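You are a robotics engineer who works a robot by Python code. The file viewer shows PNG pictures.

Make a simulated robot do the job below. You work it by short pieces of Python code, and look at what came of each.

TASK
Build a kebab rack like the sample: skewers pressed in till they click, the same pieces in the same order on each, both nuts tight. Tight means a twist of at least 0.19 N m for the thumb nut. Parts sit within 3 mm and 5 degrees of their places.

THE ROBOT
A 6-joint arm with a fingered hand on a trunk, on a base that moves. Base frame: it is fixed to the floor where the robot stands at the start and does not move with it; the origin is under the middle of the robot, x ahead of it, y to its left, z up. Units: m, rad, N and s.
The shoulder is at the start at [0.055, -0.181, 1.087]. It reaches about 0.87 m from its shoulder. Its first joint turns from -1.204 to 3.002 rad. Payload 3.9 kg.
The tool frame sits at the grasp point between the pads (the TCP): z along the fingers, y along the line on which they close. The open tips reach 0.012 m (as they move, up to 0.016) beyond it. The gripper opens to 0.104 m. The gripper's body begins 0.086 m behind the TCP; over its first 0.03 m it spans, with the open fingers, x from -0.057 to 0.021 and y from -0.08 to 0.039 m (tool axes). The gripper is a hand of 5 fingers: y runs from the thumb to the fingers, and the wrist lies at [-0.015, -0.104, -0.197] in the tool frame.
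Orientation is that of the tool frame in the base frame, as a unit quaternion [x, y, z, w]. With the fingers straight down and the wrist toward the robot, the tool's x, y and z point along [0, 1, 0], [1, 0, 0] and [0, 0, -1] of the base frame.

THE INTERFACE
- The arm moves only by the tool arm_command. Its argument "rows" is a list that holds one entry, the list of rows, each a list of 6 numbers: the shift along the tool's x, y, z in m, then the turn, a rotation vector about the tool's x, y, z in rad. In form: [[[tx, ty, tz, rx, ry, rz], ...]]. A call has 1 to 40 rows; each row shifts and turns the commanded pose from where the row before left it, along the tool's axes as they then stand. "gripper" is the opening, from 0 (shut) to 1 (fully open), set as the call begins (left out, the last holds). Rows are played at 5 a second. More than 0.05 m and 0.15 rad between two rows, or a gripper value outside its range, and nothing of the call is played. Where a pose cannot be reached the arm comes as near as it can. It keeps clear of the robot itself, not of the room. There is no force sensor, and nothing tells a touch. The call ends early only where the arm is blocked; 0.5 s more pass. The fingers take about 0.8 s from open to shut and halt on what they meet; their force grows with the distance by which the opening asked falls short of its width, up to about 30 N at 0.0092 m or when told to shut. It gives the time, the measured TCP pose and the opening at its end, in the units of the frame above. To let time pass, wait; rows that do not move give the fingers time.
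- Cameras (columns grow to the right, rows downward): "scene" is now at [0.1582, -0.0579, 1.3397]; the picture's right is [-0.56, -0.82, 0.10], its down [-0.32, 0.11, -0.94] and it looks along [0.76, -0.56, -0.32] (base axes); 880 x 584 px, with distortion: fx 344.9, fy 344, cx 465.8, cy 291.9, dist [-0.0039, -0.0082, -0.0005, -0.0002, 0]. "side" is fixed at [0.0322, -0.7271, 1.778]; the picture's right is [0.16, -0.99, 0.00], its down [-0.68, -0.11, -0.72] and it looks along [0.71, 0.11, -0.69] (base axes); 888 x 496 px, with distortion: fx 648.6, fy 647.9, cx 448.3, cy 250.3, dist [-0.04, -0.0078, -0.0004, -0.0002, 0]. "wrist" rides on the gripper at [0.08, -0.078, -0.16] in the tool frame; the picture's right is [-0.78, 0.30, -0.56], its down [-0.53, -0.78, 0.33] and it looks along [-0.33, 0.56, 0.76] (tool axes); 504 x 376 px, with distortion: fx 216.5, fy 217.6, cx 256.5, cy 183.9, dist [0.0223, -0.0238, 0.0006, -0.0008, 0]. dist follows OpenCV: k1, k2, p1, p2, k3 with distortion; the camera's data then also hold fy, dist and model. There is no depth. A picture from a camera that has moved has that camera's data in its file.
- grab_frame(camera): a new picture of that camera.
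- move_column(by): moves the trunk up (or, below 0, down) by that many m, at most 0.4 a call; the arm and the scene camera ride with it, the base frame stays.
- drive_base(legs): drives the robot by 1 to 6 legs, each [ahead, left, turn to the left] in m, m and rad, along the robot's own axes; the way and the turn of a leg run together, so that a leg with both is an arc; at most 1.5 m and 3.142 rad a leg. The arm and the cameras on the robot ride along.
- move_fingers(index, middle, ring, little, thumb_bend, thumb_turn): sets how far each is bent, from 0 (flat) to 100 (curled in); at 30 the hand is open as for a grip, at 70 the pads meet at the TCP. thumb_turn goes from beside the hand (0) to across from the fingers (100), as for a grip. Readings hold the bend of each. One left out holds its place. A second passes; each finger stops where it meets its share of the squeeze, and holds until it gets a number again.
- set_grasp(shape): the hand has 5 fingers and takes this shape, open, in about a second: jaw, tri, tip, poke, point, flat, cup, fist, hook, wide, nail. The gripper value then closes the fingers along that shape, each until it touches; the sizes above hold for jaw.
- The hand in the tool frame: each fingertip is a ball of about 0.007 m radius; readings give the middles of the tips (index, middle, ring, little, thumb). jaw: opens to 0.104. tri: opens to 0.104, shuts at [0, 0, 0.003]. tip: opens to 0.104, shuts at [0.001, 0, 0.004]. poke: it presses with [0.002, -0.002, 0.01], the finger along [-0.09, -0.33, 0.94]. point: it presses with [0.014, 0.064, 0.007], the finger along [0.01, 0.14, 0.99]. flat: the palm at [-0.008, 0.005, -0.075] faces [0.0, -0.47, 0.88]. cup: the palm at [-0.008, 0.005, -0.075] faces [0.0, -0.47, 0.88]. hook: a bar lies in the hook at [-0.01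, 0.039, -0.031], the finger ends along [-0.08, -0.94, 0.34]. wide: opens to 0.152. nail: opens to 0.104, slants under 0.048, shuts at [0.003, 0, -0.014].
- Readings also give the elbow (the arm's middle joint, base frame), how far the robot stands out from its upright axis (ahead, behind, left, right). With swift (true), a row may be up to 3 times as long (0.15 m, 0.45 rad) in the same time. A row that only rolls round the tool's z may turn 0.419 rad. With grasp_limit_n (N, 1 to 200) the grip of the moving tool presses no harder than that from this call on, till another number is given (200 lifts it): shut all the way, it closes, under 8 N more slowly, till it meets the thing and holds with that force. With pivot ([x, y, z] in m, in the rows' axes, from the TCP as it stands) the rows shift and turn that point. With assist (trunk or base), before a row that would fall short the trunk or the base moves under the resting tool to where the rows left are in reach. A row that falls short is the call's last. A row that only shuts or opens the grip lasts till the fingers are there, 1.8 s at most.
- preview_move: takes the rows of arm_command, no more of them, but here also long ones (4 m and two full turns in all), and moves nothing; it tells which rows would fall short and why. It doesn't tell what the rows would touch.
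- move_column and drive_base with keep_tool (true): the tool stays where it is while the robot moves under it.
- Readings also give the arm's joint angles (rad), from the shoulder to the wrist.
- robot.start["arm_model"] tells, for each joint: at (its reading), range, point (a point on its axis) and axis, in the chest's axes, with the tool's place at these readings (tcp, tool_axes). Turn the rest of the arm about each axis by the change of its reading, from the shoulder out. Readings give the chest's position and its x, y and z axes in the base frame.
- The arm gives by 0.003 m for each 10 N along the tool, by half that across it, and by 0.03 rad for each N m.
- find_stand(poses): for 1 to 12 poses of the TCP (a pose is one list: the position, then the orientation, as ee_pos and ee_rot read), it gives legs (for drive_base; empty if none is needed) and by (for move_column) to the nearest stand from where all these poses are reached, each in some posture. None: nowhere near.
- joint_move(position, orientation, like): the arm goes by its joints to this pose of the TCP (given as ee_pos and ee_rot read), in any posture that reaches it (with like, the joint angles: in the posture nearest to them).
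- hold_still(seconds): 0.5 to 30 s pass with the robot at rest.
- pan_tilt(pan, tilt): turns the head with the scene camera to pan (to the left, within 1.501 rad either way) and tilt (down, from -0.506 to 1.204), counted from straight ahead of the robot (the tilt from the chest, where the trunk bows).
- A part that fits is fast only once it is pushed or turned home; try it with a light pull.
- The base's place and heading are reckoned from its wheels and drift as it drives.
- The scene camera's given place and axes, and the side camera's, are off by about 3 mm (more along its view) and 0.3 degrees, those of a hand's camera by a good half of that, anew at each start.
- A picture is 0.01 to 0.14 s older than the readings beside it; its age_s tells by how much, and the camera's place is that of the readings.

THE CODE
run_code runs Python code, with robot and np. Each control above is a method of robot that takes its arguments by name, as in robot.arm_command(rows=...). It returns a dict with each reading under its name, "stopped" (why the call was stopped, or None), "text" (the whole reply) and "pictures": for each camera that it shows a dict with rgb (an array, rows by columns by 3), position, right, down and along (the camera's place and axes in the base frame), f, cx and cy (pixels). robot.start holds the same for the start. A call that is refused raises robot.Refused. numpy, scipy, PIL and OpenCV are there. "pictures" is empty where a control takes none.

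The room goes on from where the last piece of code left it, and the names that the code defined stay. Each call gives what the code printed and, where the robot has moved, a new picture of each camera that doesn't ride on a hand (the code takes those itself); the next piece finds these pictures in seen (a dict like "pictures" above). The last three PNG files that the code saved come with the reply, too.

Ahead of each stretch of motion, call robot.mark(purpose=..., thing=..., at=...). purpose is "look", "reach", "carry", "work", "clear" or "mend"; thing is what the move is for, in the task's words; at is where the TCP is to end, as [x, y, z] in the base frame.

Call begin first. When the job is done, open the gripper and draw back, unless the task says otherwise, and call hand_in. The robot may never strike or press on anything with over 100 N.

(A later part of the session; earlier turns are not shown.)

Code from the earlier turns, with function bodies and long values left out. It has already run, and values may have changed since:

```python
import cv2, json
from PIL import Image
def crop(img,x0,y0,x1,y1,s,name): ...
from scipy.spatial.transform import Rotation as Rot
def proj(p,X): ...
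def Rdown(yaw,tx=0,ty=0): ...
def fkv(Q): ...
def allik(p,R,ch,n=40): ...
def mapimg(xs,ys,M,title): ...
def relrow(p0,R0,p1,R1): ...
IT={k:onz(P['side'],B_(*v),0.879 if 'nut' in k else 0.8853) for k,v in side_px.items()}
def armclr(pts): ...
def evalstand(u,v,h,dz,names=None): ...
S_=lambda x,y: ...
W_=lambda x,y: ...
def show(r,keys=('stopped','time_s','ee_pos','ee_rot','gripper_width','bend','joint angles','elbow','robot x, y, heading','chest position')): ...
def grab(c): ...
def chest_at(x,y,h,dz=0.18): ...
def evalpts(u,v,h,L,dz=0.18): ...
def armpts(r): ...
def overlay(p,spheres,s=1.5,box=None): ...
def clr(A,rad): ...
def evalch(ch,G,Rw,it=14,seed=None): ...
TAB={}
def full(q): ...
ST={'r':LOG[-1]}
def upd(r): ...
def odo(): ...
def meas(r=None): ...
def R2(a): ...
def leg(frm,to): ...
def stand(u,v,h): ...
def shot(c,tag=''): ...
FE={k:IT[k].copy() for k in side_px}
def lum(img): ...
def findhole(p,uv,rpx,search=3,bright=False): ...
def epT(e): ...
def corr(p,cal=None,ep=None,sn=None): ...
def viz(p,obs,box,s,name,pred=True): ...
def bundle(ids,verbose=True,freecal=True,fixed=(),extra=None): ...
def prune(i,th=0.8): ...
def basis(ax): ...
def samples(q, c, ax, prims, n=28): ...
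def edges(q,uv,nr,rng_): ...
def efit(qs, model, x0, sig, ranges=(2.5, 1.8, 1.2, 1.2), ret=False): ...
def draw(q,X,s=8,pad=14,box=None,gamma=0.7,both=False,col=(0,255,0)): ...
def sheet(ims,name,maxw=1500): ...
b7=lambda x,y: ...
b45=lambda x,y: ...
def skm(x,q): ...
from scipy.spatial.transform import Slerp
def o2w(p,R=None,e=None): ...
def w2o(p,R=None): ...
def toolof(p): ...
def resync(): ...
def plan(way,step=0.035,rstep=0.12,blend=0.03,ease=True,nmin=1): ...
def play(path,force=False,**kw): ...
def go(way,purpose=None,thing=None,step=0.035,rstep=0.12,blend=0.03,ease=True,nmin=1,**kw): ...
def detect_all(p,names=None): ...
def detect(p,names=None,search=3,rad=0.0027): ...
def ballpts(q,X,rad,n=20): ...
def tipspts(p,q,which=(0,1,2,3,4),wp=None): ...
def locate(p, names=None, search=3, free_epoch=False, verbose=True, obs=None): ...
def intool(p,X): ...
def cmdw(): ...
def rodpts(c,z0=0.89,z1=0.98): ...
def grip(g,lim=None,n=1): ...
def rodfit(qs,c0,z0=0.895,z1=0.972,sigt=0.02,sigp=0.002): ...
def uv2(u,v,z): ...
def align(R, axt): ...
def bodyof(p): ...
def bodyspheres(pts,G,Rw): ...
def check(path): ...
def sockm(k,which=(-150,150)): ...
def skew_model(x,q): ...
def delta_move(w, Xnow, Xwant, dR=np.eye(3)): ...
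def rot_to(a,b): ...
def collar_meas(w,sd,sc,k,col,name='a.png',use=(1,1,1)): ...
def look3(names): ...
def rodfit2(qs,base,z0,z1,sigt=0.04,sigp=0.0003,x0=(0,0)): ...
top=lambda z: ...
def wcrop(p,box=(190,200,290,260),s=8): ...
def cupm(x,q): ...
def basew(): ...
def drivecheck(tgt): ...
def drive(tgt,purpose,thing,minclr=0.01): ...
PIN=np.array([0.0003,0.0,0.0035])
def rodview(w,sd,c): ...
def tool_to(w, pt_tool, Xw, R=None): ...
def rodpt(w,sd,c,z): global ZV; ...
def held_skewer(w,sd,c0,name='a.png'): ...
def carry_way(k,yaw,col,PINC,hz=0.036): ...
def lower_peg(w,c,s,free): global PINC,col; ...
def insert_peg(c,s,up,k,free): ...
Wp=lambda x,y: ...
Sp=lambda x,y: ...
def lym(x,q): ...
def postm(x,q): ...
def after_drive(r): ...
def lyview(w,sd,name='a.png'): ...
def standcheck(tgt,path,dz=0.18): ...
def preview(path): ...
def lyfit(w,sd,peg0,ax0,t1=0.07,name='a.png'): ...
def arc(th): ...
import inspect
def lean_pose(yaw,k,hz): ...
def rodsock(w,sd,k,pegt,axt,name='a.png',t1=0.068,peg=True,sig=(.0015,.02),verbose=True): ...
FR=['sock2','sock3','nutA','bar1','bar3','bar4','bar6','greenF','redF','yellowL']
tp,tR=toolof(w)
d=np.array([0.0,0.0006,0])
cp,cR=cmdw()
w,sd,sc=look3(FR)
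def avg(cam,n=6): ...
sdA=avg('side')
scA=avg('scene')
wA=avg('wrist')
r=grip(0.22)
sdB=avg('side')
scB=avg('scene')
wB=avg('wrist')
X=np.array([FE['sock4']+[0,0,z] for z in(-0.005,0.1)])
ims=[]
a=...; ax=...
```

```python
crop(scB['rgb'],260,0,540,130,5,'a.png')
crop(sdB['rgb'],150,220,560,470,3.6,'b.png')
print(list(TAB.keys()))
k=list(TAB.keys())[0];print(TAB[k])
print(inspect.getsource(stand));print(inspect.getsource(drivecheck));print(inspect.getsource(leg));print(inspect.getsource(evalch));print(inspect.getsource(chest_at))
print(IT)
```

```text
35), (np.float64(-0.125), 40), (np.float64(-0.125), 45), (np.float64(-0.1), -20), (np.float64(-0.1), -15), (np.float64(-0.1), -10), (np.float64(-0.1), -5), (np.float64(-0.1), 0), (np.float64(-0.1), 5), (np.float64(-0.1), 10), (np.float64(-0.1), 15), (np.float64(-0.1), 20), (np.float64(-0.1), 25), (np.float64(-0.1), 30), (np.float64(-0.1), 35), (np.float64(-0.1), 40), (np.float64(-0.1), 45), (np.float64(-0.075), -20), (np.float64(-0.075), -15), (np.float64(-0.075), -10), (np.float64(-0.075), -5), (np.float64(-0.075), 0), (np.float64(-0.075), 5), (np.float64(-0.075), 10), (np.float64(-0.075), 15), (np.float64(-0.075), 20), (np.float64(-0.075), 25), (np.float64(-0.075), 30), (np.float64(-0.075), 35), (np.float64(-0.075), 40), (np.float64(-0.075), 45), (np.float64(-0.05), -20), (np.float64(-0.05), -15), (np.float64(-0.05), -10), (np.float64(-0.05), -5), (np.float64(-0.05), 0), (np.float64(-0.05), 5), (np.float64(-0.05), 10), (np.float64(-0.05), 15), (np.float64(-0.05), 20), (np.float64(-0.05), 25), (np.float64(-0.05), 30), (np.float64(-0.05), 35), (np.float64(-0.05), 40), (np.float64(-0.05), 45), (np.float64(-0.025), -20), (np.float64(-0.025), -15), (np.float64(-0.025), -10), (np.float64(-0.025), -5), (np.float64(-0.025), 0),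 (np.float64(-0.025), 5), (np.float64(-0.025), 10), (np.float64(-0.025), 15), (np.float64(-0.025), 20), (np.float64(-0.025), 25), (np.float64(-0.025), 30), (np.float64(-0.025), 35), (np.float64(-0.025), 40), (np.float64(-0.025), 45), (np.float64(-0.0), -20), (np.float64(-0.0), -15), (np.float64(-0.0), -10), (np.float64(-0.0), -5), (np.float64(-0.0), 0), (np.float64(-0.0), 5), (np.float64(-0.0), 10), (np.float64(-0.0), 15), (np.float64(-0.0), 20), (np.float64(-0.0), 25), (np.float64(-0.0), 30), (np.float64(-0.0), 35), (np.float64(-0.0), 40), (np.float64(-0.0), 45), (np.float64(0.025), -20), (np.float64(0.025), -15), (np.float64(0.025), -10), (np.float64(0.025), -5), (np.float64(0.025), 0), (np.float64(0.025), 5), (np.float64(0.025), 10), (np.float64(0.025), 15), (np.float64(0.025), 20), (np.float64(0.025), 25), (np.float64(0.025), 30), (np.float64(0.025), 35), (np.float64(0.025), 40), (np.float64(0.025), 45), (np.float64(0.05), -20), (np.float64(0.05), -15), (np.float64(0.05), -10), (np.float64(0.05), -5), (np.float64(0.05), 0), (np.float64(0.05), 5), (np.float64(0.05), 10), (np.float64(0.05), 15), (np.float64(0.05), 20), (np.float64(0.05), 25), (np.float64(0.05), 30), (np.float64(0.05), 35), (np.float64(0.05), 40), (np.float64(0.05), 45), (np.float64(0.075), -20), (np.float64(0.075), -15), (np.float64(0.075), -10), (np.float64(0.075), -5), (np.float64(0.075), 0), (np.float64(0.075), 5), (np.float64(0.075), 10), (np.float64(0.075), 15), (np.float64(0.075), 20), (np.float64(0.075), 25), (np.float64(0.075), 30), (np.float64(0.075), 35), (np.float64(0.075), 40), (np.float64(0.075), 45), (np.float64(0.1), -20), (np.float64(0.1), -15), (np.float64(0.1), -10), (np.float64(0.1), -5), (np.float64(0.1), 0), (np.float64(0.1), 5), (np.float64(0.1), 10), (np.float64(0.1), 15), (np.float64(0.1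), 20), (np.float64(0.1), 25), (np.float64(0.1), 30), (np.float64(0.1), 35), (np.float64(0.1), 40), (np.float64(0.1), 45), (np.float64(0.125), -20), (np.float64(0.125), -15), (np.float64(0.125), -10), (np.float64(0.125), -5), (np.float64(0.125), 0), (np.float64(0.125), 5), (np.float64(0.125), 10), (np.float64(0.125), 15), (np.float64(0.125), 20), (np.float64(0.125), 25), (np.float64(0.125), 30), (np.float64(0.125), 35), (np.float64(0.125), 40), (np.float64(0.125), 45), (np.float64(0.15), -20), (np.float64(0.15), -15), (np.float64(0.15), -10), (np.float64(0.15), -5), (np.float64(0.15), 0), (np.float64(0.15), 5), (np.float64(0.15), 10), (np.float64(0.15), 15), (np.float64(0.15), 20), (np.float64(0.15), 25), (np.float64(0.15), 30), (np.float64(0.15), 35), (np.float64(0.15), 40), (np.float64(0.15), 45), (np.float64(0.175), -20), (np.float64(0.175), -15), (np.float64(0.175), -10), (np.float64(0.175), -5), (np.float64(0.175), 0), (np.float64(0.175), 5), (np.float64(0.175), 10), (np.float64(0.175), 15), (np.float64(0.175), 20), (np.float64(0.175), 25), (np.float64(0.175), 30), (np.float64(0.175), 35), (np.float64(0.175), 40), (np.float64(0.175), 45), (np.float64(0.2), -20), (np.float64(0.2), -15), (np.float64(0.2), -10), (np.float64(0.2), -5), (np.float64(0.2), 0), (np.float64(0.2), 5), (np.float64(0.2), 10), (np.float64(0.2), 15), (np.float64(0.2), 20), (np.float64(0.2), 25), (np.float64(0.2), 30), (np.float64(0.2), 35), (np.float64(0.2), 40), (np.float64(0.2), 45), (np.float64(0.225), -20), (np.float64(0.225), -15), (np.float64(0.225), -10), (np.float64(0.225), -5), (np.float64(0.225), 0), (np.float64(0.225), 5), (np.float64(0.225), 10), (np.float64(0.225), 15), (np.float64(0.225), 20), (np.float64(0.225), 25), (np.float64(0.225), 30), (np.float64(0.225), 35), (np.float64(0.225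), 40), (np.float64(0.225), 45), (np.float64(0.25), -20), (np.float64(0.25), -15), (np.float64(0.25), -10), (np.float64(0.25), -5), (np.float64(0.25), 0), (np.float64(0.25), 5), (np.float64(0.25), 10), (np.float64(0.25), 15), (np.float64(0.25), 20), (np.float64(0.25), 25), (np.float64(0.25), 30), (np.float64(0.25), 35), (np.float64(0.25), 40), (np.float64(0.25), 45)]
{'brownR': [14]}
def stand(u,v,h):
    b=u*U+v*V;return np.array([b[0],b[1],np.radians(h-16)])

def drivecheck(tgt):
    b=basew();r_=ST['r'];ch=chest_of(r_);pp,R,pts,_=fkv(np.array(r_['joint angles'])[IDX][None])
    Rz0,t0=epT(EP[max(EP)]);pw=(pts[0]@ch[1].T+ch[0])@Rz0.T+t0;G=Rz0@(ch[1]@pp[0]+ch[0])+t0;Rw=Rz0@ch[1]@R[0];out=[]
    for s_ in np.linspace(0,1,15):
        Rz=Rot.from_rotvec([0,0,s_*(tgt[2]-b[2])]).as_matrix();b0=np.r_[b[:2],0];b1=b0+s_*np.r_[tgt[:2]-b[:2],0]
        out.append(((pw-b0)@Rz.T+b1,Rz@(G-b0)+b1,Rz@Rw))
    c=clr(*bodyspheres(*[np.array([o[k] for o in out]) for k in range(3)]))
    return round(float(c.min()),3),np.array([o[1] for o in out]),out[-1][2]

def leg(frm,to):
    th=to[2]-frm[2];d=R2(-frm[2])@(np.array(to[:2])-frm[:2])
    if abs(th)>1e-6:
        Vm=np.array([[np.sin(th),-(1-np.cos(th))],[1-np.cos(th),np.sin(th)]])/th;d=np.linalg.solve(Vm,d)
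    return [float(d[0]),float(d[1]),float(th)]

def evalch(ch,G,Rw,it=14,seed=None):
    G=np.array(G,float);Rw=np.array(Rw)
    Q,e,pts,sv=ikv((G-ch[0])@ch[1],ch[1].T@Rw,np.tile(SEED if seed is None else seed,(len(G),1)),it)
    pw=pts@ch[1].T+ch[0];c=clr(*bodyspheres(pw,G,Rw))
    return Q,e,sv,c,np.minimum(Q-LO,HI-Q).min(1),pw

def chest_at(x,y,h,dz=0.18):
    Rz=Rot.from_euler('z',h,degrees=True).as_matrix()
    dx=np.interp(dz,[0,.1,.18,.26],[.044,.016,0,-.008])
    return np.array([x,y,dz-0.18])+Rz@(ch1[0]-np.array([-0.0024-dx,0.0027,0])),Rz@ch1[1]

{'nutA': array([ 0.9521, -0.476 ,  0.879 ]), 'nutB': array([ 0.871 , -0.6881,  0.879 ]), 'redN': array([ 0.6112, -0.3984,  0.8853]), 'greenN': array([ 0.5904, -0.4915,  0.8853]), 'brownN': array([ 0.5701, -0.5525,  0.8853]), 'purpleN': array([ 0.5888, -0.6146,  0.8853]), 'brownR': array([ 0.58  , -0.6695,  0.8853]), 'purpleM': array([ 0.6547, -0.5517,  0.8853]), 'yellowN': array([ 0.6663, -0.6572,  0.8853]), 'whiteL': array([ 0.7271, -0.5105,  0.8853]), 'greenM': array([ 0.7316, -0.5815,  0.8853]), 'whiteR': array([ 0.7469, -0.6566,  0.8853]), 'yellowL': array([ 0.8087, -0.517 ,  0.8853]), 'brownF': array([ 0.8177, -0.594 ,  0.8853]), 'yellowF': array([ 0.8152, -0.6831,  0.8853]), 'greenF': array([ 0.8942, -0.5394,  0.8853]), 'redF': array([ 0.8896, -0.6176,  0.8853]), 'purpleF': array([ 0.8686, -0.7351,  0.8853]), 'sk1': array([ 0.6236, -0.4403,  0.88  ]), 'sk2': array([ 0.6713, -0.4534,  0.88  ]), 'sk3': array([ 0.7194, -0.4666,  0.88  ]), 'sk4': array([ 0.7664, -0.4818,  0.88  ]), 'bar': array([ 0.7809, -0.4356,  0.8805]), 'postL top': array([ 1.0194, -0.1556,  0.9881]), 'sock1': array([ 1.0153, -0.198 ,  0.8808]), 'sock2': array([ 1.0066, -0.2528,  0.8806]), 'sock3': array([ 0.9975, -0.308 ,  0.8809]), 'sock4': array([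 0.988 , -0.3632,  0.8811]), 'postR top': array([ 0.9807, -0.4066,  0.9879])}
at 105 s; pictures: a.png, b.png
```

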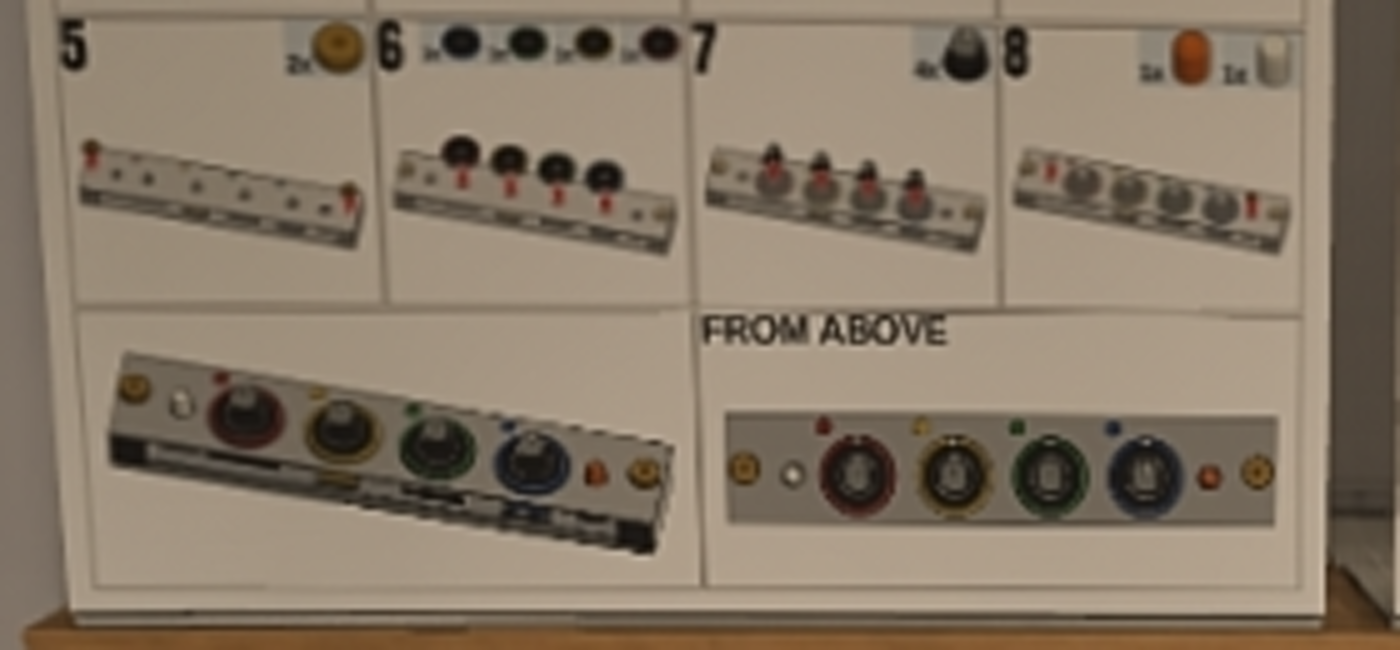

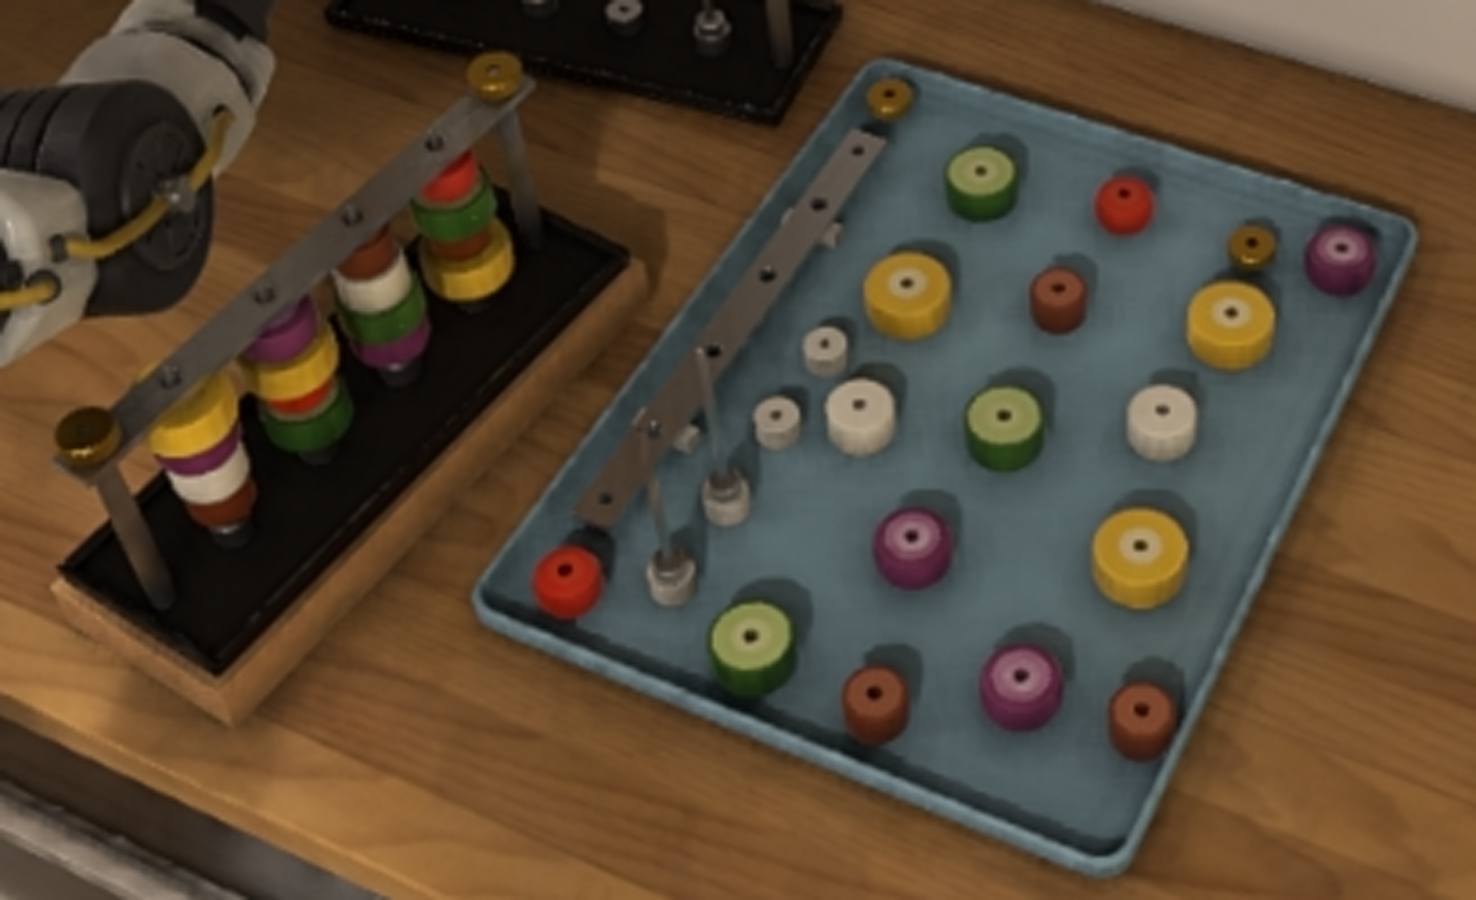

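```python
cp,cR=cmdw()
Rv=Rdown(-20);Rm=Slerp([0,1],Rot.from_matrix(np.array([cR,Rv])))(0.2).as_matrix()
way=[(cp+[0,0.004,0.05],Rm),(uv2(1.03,-0.09,1.035),Rv)]
print(check(plan([w2o(*a) for a in way])))
b=basew()
for h in (17,15,13,11,9,7):
    tg=np.r_[b[:2],np.radians(h-16)];print(h)
    for k in('sk2','sk1'): print('  ',k,[(y,tuple(standcheck(tg,[(np.r_[IT[k][:2],z],Rdown(y)) for z in (0.955,1.0)]).values())) for y in (-60,-50,-40,-30)])
for h in (23,25,27):
    tg=np.r_[b[:2],np.radians(h-16)];print(h)
    for s_ in ('sock2','sock3'): print('  ',s_,[(y,tuple(standcheck(tg,[(np.r_[FE[s_][:2],z],Rdown(y)) for z in (0.94,1.02)]).values())) for y in (-5,5,15,25)])
```

```text
{'err': 0.0, 'sv': 0.049, 'clr': 0.026, 'lim': 0.53, 'dq': 0.12}
17
   sk2 [(-60, (0.0, 0.053, 0.081, 0.02)), (-50, (0.0, 0.043, 0.09, 0.1)), (-40, (0.0, 0.033, 0.096, 0.24)), (-30, (0.0, 0.02, 0.101, 0.26))]
   sk1 [(-60, (0.0148, 0.036, 0.081, 0.0)), (-50, (0.0, 0.022, 0.085, 0.08)), (-40, (0.0304, 0.019, 0.097, 0.11)), (-30, (0.0481, 0.008, 0.104, 0.08))]
15
   sk2 [(-60, (0.0, 0.06, 0.077, 0.04)), (-50, (0.0, 0.052, 0.087, 0.1)), (-40, (0.0, 0.043, 0.096, 0.19)), (-30, (0.0, 0.035, 0.101, 0.3))]
   sk1 [(-60, (0.0111, 0.045, 0.084, 0.0)), (-50, (0.0, 0.033, 0.088, 0.05)), (-40, (0.0, 0.02, 0.097, 0.14)), (-30, (0.0344, 0.02, 0.104, 0.09))]
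13
   sk2 [(-60, (0.0, 0.067, 0.075, 0.06)), (-50, (0.0, 0.059, 0.083, 0.11)), (-40, (0.0, 0.051, 0.09, 0.18)), (-30, (0.0, 0.044, 0.101, 0.28))]
   sk1 [(-60, (0.0047, 0.052, 0.086, 0.0)), (-50, (0.0, 0.042, 0.092, 0.04)), (-40, (0.0, 0.032, 0.098, 0.15)), (-30, (0.0, 0.019, 0.104, 0.14))]
11
   sk2 [(-60, (0.0, 0.074, 0.07, 0.09)), (-50, (0.0, 0.066, 0.081, 0.12)), (-40, (0.0, 0.058, 0.086, 0.17)), (-30, (0.0, 0.051, 0.101, 0.25))]
   sk1 [(-60, (0.0, 0.059, 0.081, 0.01)), (-50, (0.0, 0.049, 0.095, 0.05)), (-40, (0.0, 0.04, 0.098, 0.13)), (-30, (0.0, 0.031, 0.104, 0.18))]
9
   sk2 [(-60, (0.0, 0.08, 0.064, 0.11)), (-50, (0.0, 0.072, 0.081, 0.14)), (-40, (0.0, 0.064, 0.084, 0.18)), (-30, (0.0, 0.058, 0.089, 0.23))]
   sk1 [(-60, (0.0, 0.065, 0.075, 0.04)), (-50, (0.0, 0.056, 0.095, 0.07)), (-40, (0.0, 0.047, 0.098, 0.12)), (-30, (0.0, 0.039, 0.104, 0.21))]
7
   sk2 [(-60, (0.0, 0.085, 0.056, 0.14)), (-50, (0.0, 0.077, 0.075, 0.17)), (-40, (0.0, 0.07, 0.083, 0.19)), (-30, (0.0, 0.063, 0.087, 0.23))]
   sk1 [(-60, (0.0, 0.07, 0.069, 0.07)), (-50, (0.0, 0.062, 0.09, 0.09)), (-40, (0.0, 0.053, 0.098, 0.12)), (-30, (0.0, 0.046, 0.104, 0.18))]
23
   sock2 [(-5, (0.0, 0.043, 0.053, 0.47)), (5, (0.0, 0.039, 0.059, 0.5)), (15, (0.0, 0.026, 0.056, 0.46)), (25, (0.005, 0.013, 0.046, 0.36))]
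   sock3 [(-5, (0.0, 0.049, 0.042, 0.56)), (5, (0.0, 0.043, 0.053, 0.59)), (15, (0.0, 0.029, 0.051, 0.51)), (25, (0.0057, 0.014, 0.043, 0.09))]
25
   sock2 [(-5, (0.0, 0.052, 0.04, 0.51)), (5, (0.0, 0.048, 0.045, 0.54)), (15, (0.0, 0.038, 0.057, 0.57)), (25, (0.0, 0.017, 0.047, 0.4))]
   sock3 [(-5, (0.0, 0.056, 0.032, 0.6)), (5, (0.0, 0.051, 0.042, 0.63)), (15, (0.0, 0.039, 0.052, 0.62)), (25, (0.0, 0.016, 0.044, 0.41))]
27
   sock2 [(-5, (0.0, 0.059, 0.029, 0.55)), (5, (0.0, 0.056, 0.033, 0.58)), (15, (0.0, 0.047, 0.046, 0.61)), (25, (0.0, 0.032, 0.048, 0.56))]
   sock3 [(-5, (0.0, 0.062, 0.023, 0.64)), (5, (0.0, 0.057, 0.033, 0.68)), (15, (0.0, 0.047, 0.05, 0.68)), (25, (0.0, 0.03, 0.045, 0.56))]
at 105 s; pictures: none, as the robot has not moved
```

```python
r=go(way,'clear','skewer',step=0.03)
w,sd,sc=look3(['sock2','sock3','nutA','bar1','bar3','bar4','bar6','greenF','redF','yellowL'])
wtip4=w
b=basew();tg=np.r_[b[:2],np.radians(13-16)];c,G,Rw=drivecheck(tg);print(c,G[-1],G[:,2].min())
Image.fromarray(cv2.resize(w['rgb'],None,fx=2.5,fy=2.5,interpolation=cv2.INTER_CUBIC)).save('a.png')
if c>0.012:
    robot.mark(purpose='reach',thing='skewer',at=[float(v) for v in w2o(np.r_[IT['sk2'][:2],0.956])])
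    r=upd(robot.set_grasp(shape='tip'))
    sc=drive(tg,'reach','skewer')
```

```text
t=107.4 rows=8 {'err': 0.0, 'sv': 0.049, 'clr': 0.026, 'lim': 0.53, 'dq': 0.13} world [ 0.9639 -0.3698  1.0353] err mm [-1.4  0.6  0.3] mrad [-3. -2.  6.] w 0.0228
shot 143: n=6 med=0.18 sn [ 0.7  2.3  0.1 -0.9  0.2 -0.4] ep [-0.1  1.4 -2. ] out []
0.038 [ 0.8088 -0.5913  1.0393] 1.039250767357039
shot 146: n=10 med=0.18 sn [-0.4 -0.2 -0.   0.  -0.   0.1] ep [-2.   1.4  2.4] out ['brownN', 'purpleN', 'whiteL']
t=110.4 drive [ 0.     0.    -0.352] clr 0.038 base u,v,h 0.2569 0.0257 13.04 tcp [ 0.8081 -0.5932  1.036 ]
at 111 s; pictures: scene, side, a.png
```

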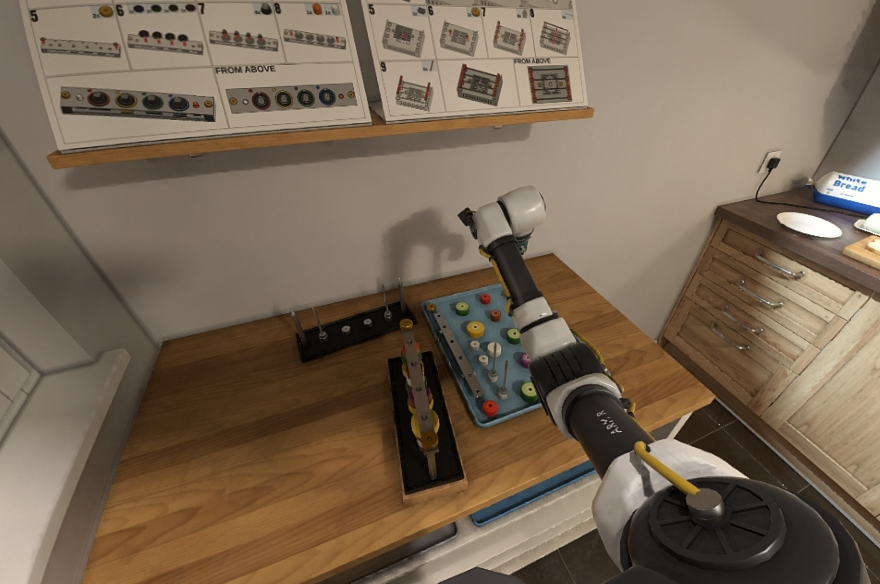

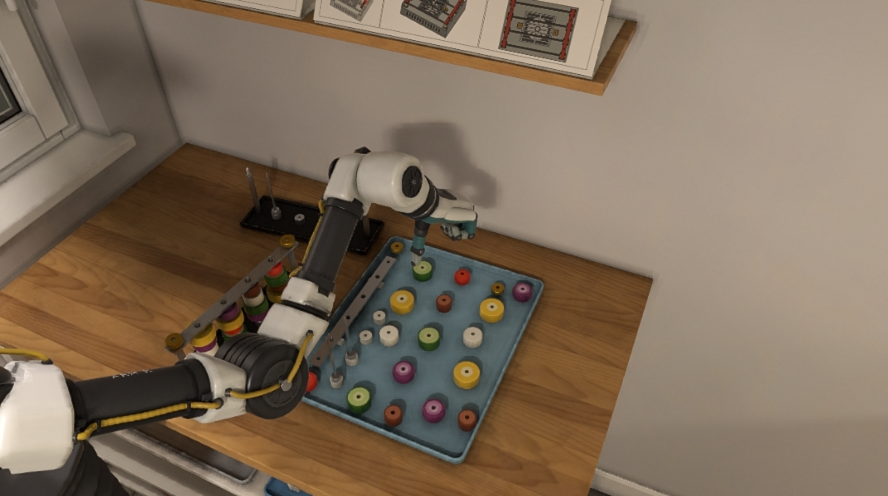

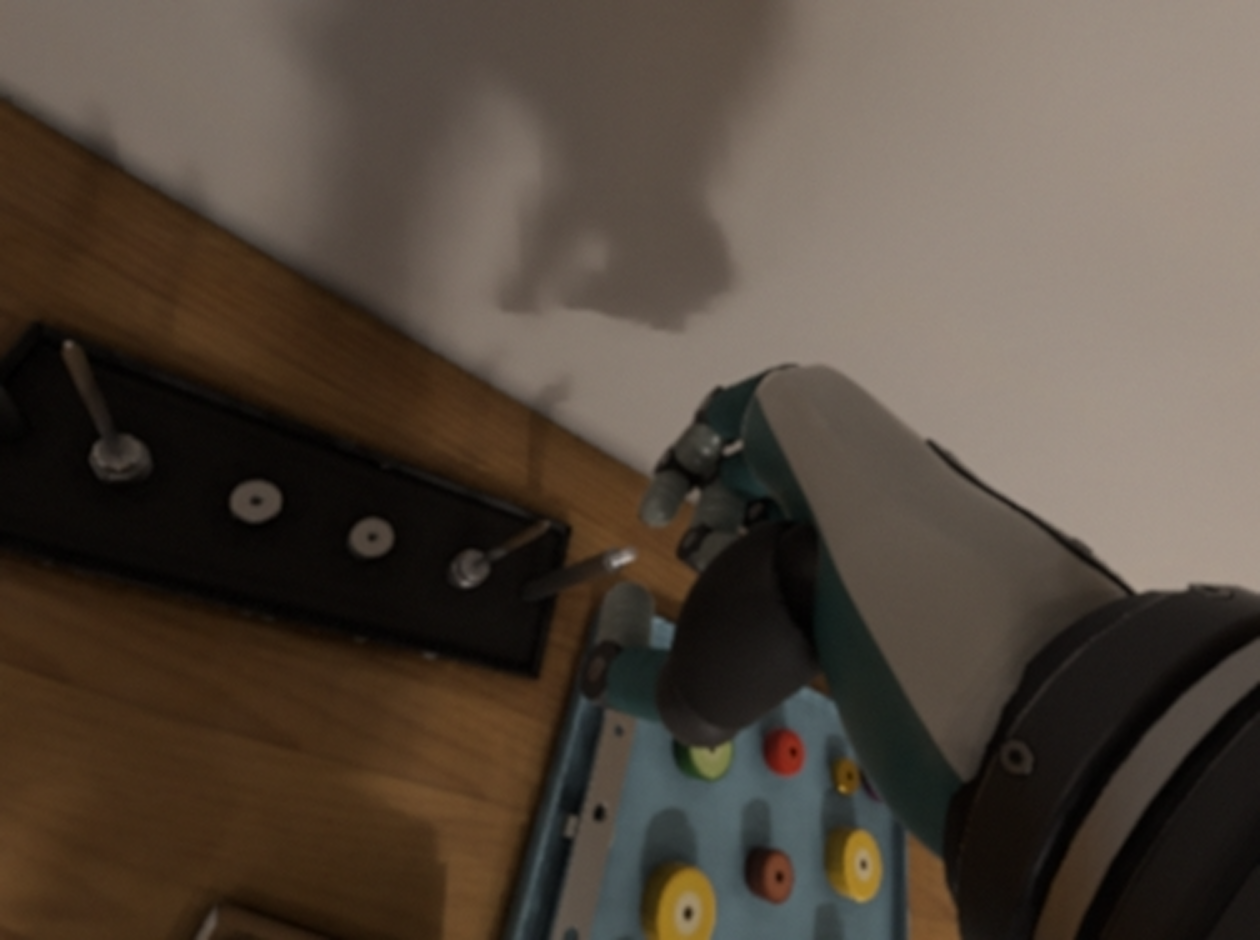

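```python
Rg=Rdown(-52)
r=go([(np.r_[IT['sk2'][:2]+[0.03,-0.03],1.02],Rdown(-50)),(np.r_[IT['sk2'][:2],1.003],Rg)],'reach','skewer',step=0.04,gripper=0.25)
w=shot('wrist');locate(w,free_epoch=True);sd=shot('side');sc=shot('scene')
rodview(w,sd,IT['sk2']);print(intool(w,np.r_[IT['sk2'][:2],0.953])*1e3);show(r,('bend','fingertips'))
Image.fromarray(cv2.resize(w['rgb'],None,fx=2.5,fy=2.5,interpolation=cv2.INTER_CUBIC)).save('b.png')
```

```text
t=113.5 rows=7 {'err': 0.0, 'sv': 0.06, 'clr': 0.087, 'lim': 0.1, 'dq': 0.17} world [ 0.6731 -0.4539  1.0018] err mm [ 1.8 -0.6 -1.2] mrad [-2. -1.  4.] w 0.0258
shot 147: n=15 med=0.12 sn [-0.2  0.   0.  -0.  -0.   0.8] ep [-2.4  1.6  2.2] out []
[-1.3725 -3.0715 49.0947]
bend: [59.0, 93.0, 95.0, 96.0, 60.0, 100.0]; fingertips: [[0.0002, 0.02, 0.0047], [-0.0082, -0.0037, -0.047], [-0.0255, -0.0072, -0.057], [-0.0373, -0.0079, -0.0627], [0.0003, -0.021, 0.0023]]
at 114 s; pictures: scene, side, a.png, b.png
```

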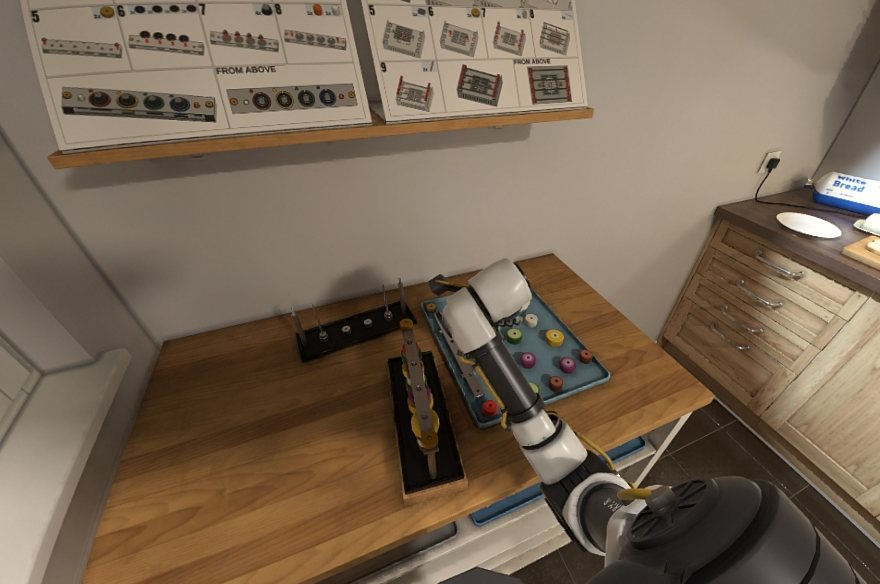

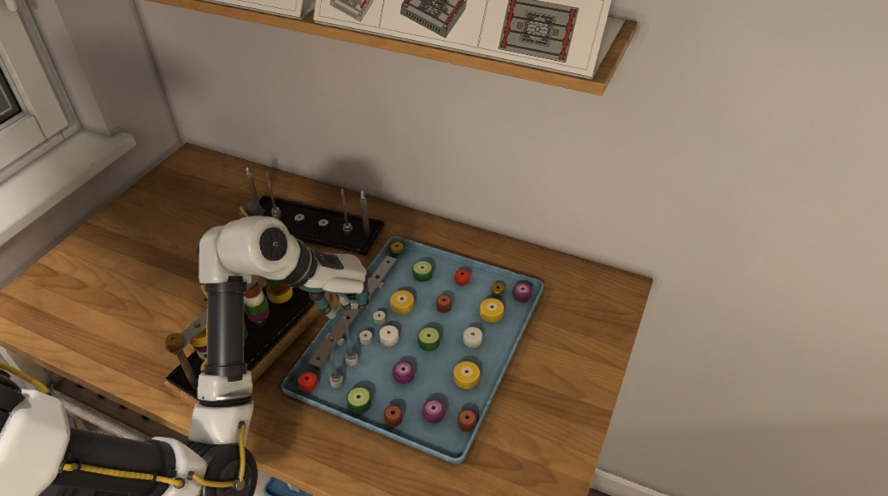

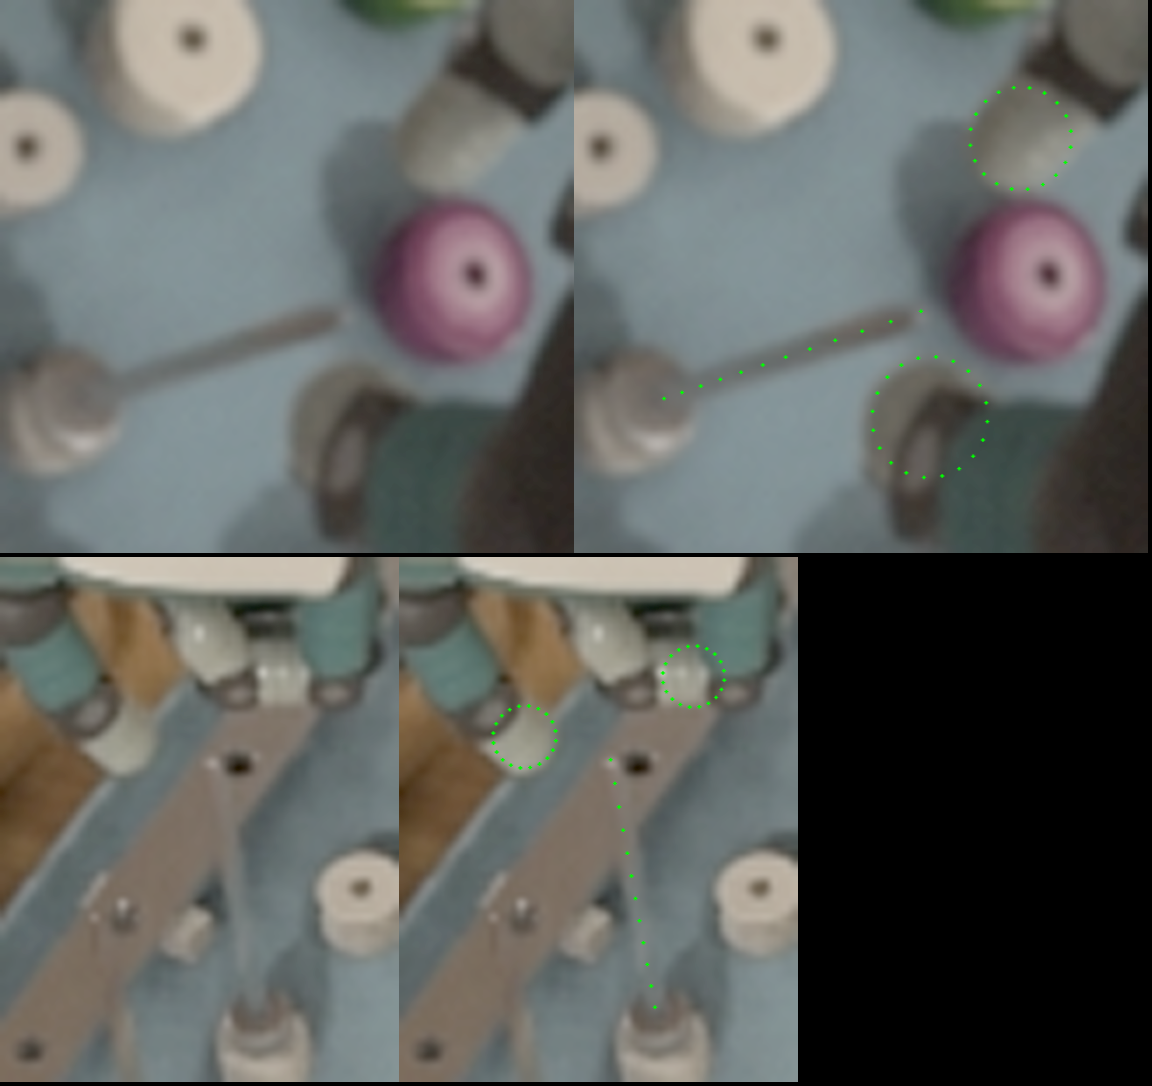

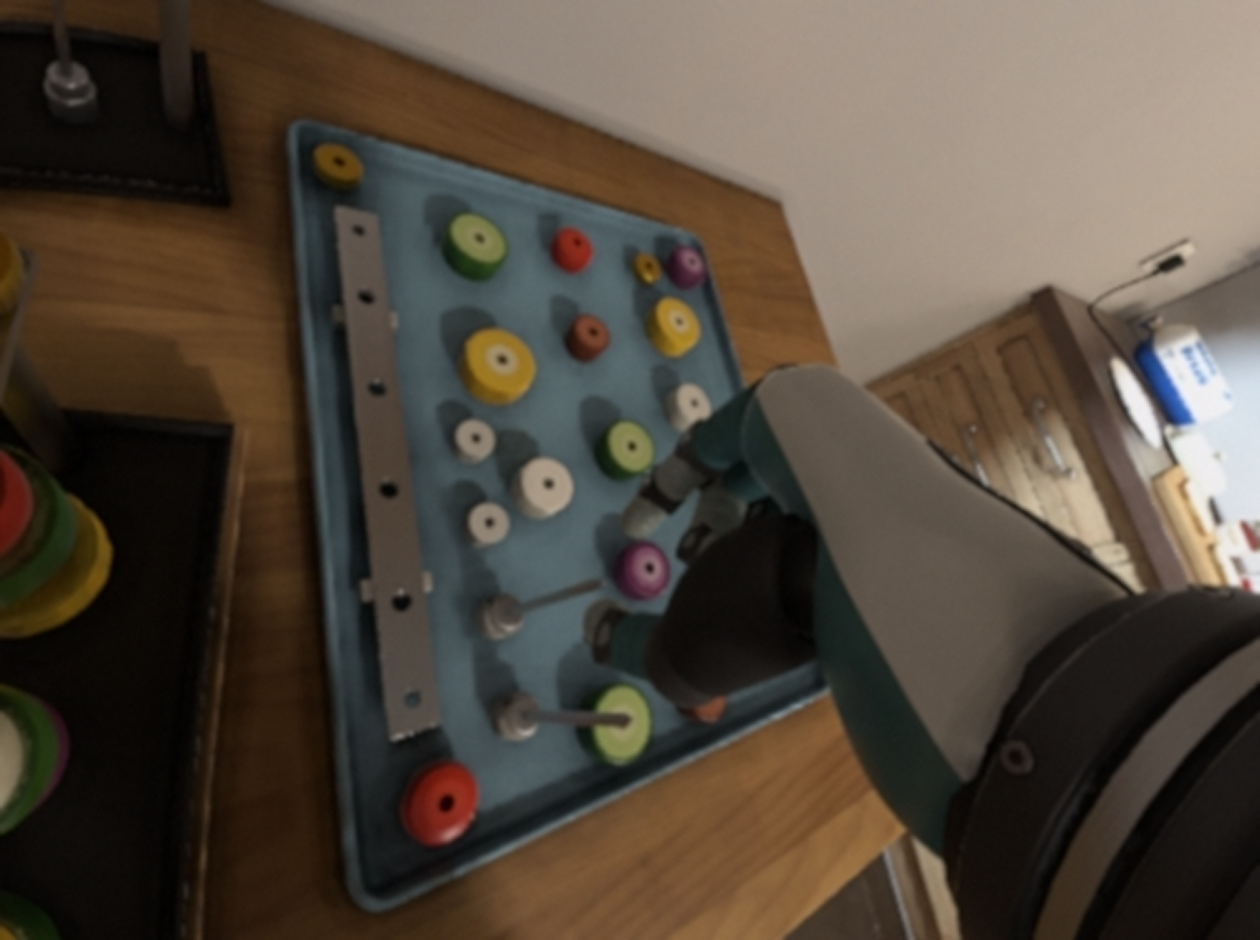

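```python
X=rodpt(w,sd,IT['sk2'],0.953);print(X)
r=go([tool_to(w,PIN,X)],'reach','skewer',step=0.02)
w=shot('wrist');locate(w);sd=shot('side');X2=rodpt(w,sd,IT['sk2'],0.953);e=intool(w,(X+X2)/2)-PIN;print(X2,'off',e*1e3)
if abs(e[0])<0.0007 and abs(e[1])<0.0015:
    r=grip(0,5);w=shot('wrist');locate(w);sd=shot('side')
rodview(w,sd,IT['sk2'])
```

```text
[ 0.6714 -0.4531  0.953 ]
t=114.7 rows=4 {'err': 0.0, 'sv': 0.061, 'clr': 0.086, 'lim': 0.12, 'dq': 0.05} world [ 0.6684 -0.4515  0.957 ] err mm [ 0.7  0.2 -0.4] mrad [ 1. -2.  4.] w 0.0258
shot 150: n=14 med=0.20 sn [ 0.1 -1.4 -0.2  1.2  0.2 -0.6] ep [-2.4  1.6  2.2] out ['greenN']
[ 0.6714 -0.4528  0.953 ] off [1.6421 1.3259 0.311 ]
at 115 s; pictures: scene, side, a.png
```

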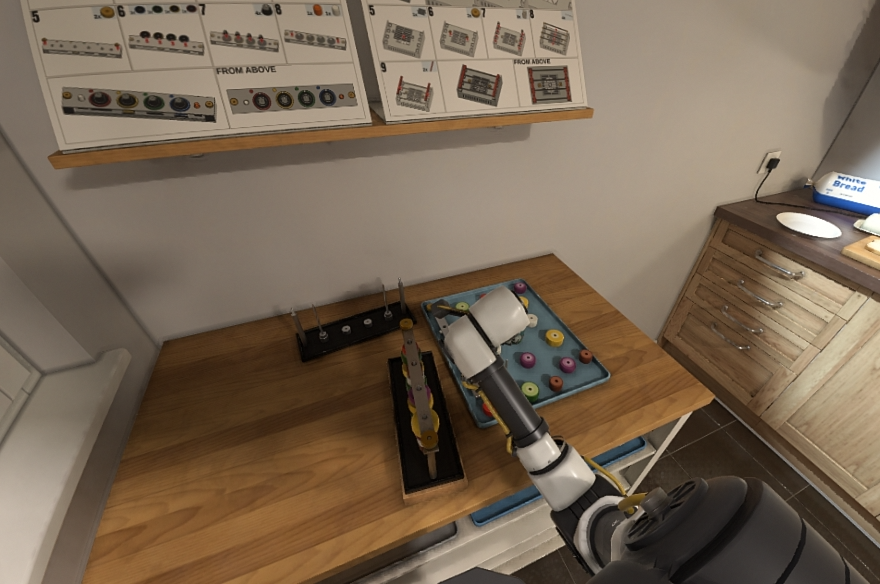

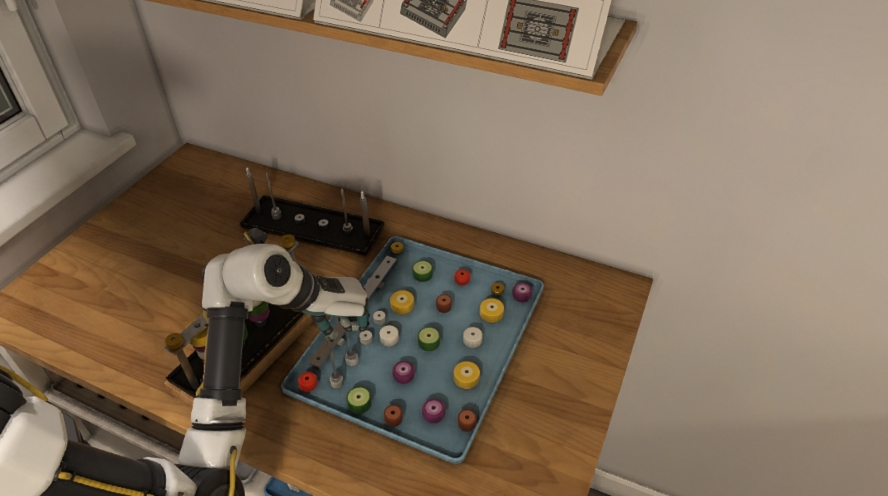

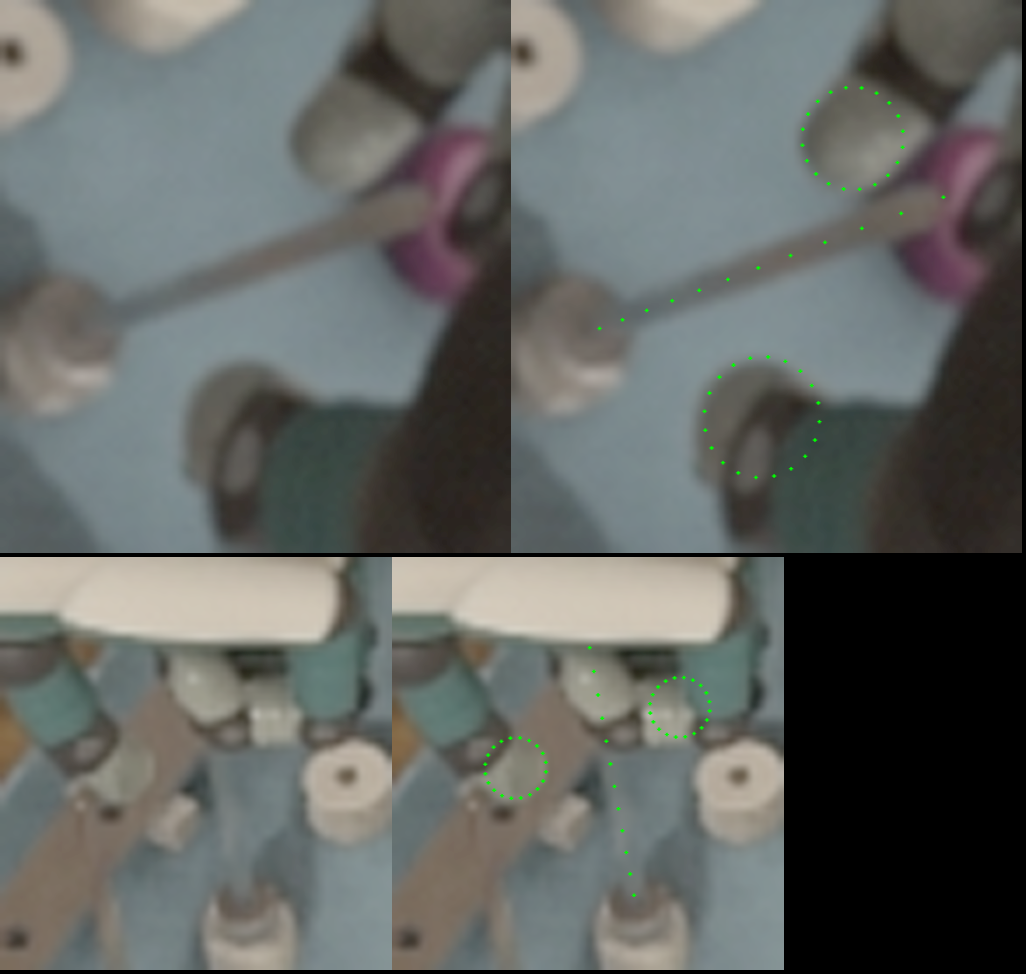

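```python
X=(X+X2)/2
r=go([tool_to(w,PIN,X)],'reach','skewer')
w=shot('wrist');locate(w);e=intool(w,X)-PIN;print('off',e*1e3)
if abs(e[0])<0.0008 and abs(e[1])<0.0016:
    r=grip(0,5);w=shot('wrist');locate(w);print('rod in tool',intool(w,X)*1e3)
    ft=np.array(r['fingertips']);print('sep',ft[0,1]-ft[4,1])
sd=shot('side');rodview(w,sd,IT['sk2'])
```

```text
t=115.2 rows=1 {'err': 0.0, 'sv': 0.069, 'clr': 0.086, 'lim': 0.24, 'dq': 0.02} world [ 0.6683 -0.4521  0.956 ] err mm [-1.5 -0.3 -1.1] mrad [-2. -1.  4.] w 0.0258
shot 152: n=14 med=0.19 sn [-0.3 -1.8  0.5  1.1  0.1  0.1] ep [-2.4  1.6  2.2] out ['greenN']
off [ 1.0249  0.1402 -0.4516]
at 115 s; pictures: scene, side, a.png
```

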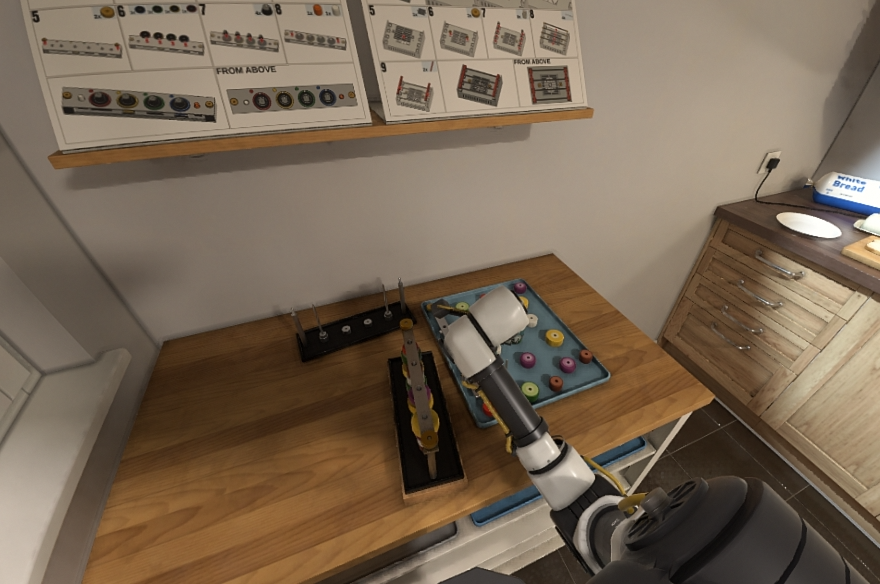

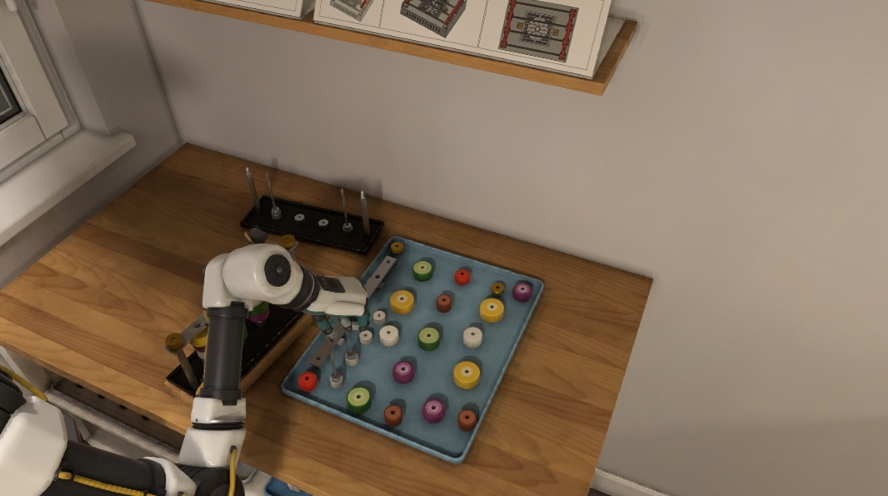

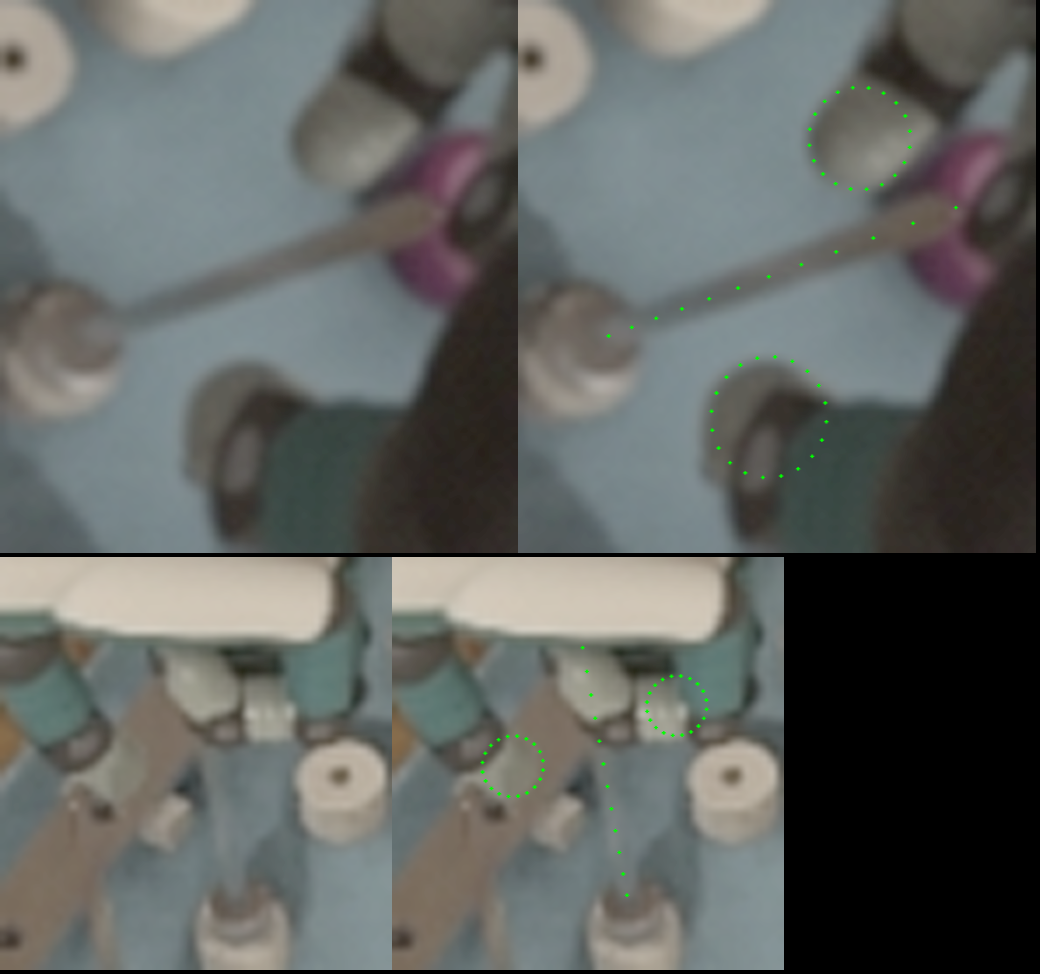

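```python
p1,R1=tool_to(w,PIN,X)
r=play([w2o(p1,R1)]*2,gripper=0,grasp_limit_n=5)
ft=np.array(r['fingertips']);sep=ft[0,1]-ft[4,1];print('sep',sep,ft[[0,4]])
if sep>0.02:
    r=grip(0,5);ft=np.array(r['fingertips']);sep=ft[0,1]-ft[4,1];print('sep',sep)
w0=shot('wrist');locate(w0);sd0=shot('side');print('rod in tool',intool(w0,X)*1e3);rodview(w0,sd0,IT['sk2'])
```

```text
t=116.1 rows=2 {'err': 0.0, 'sv': 0.069, 'clr': 0.086, 'lim': 0.24, 'dq': 0.01} world [ 0.6704 -0.449   0.9562] err mm [-0.3  2.2 -1.3] mrad [ 1. -2.  4.] w 0.005
sep 0.019299999999999998 [[ 0.0009  0.0083  0.0047]
 [-0.0008 -0.011   0.0025]]
shot 154: n=14 med=0.17 sn [-0.7 -0.2  0.6  0.9 -0.2  0.4] ep [-2.4  1.6  2.2] out ['greenN']
rod in tool [-0.8359  0.788   3.603 ]
at 116 s; pictures: scene, side, a.png
```

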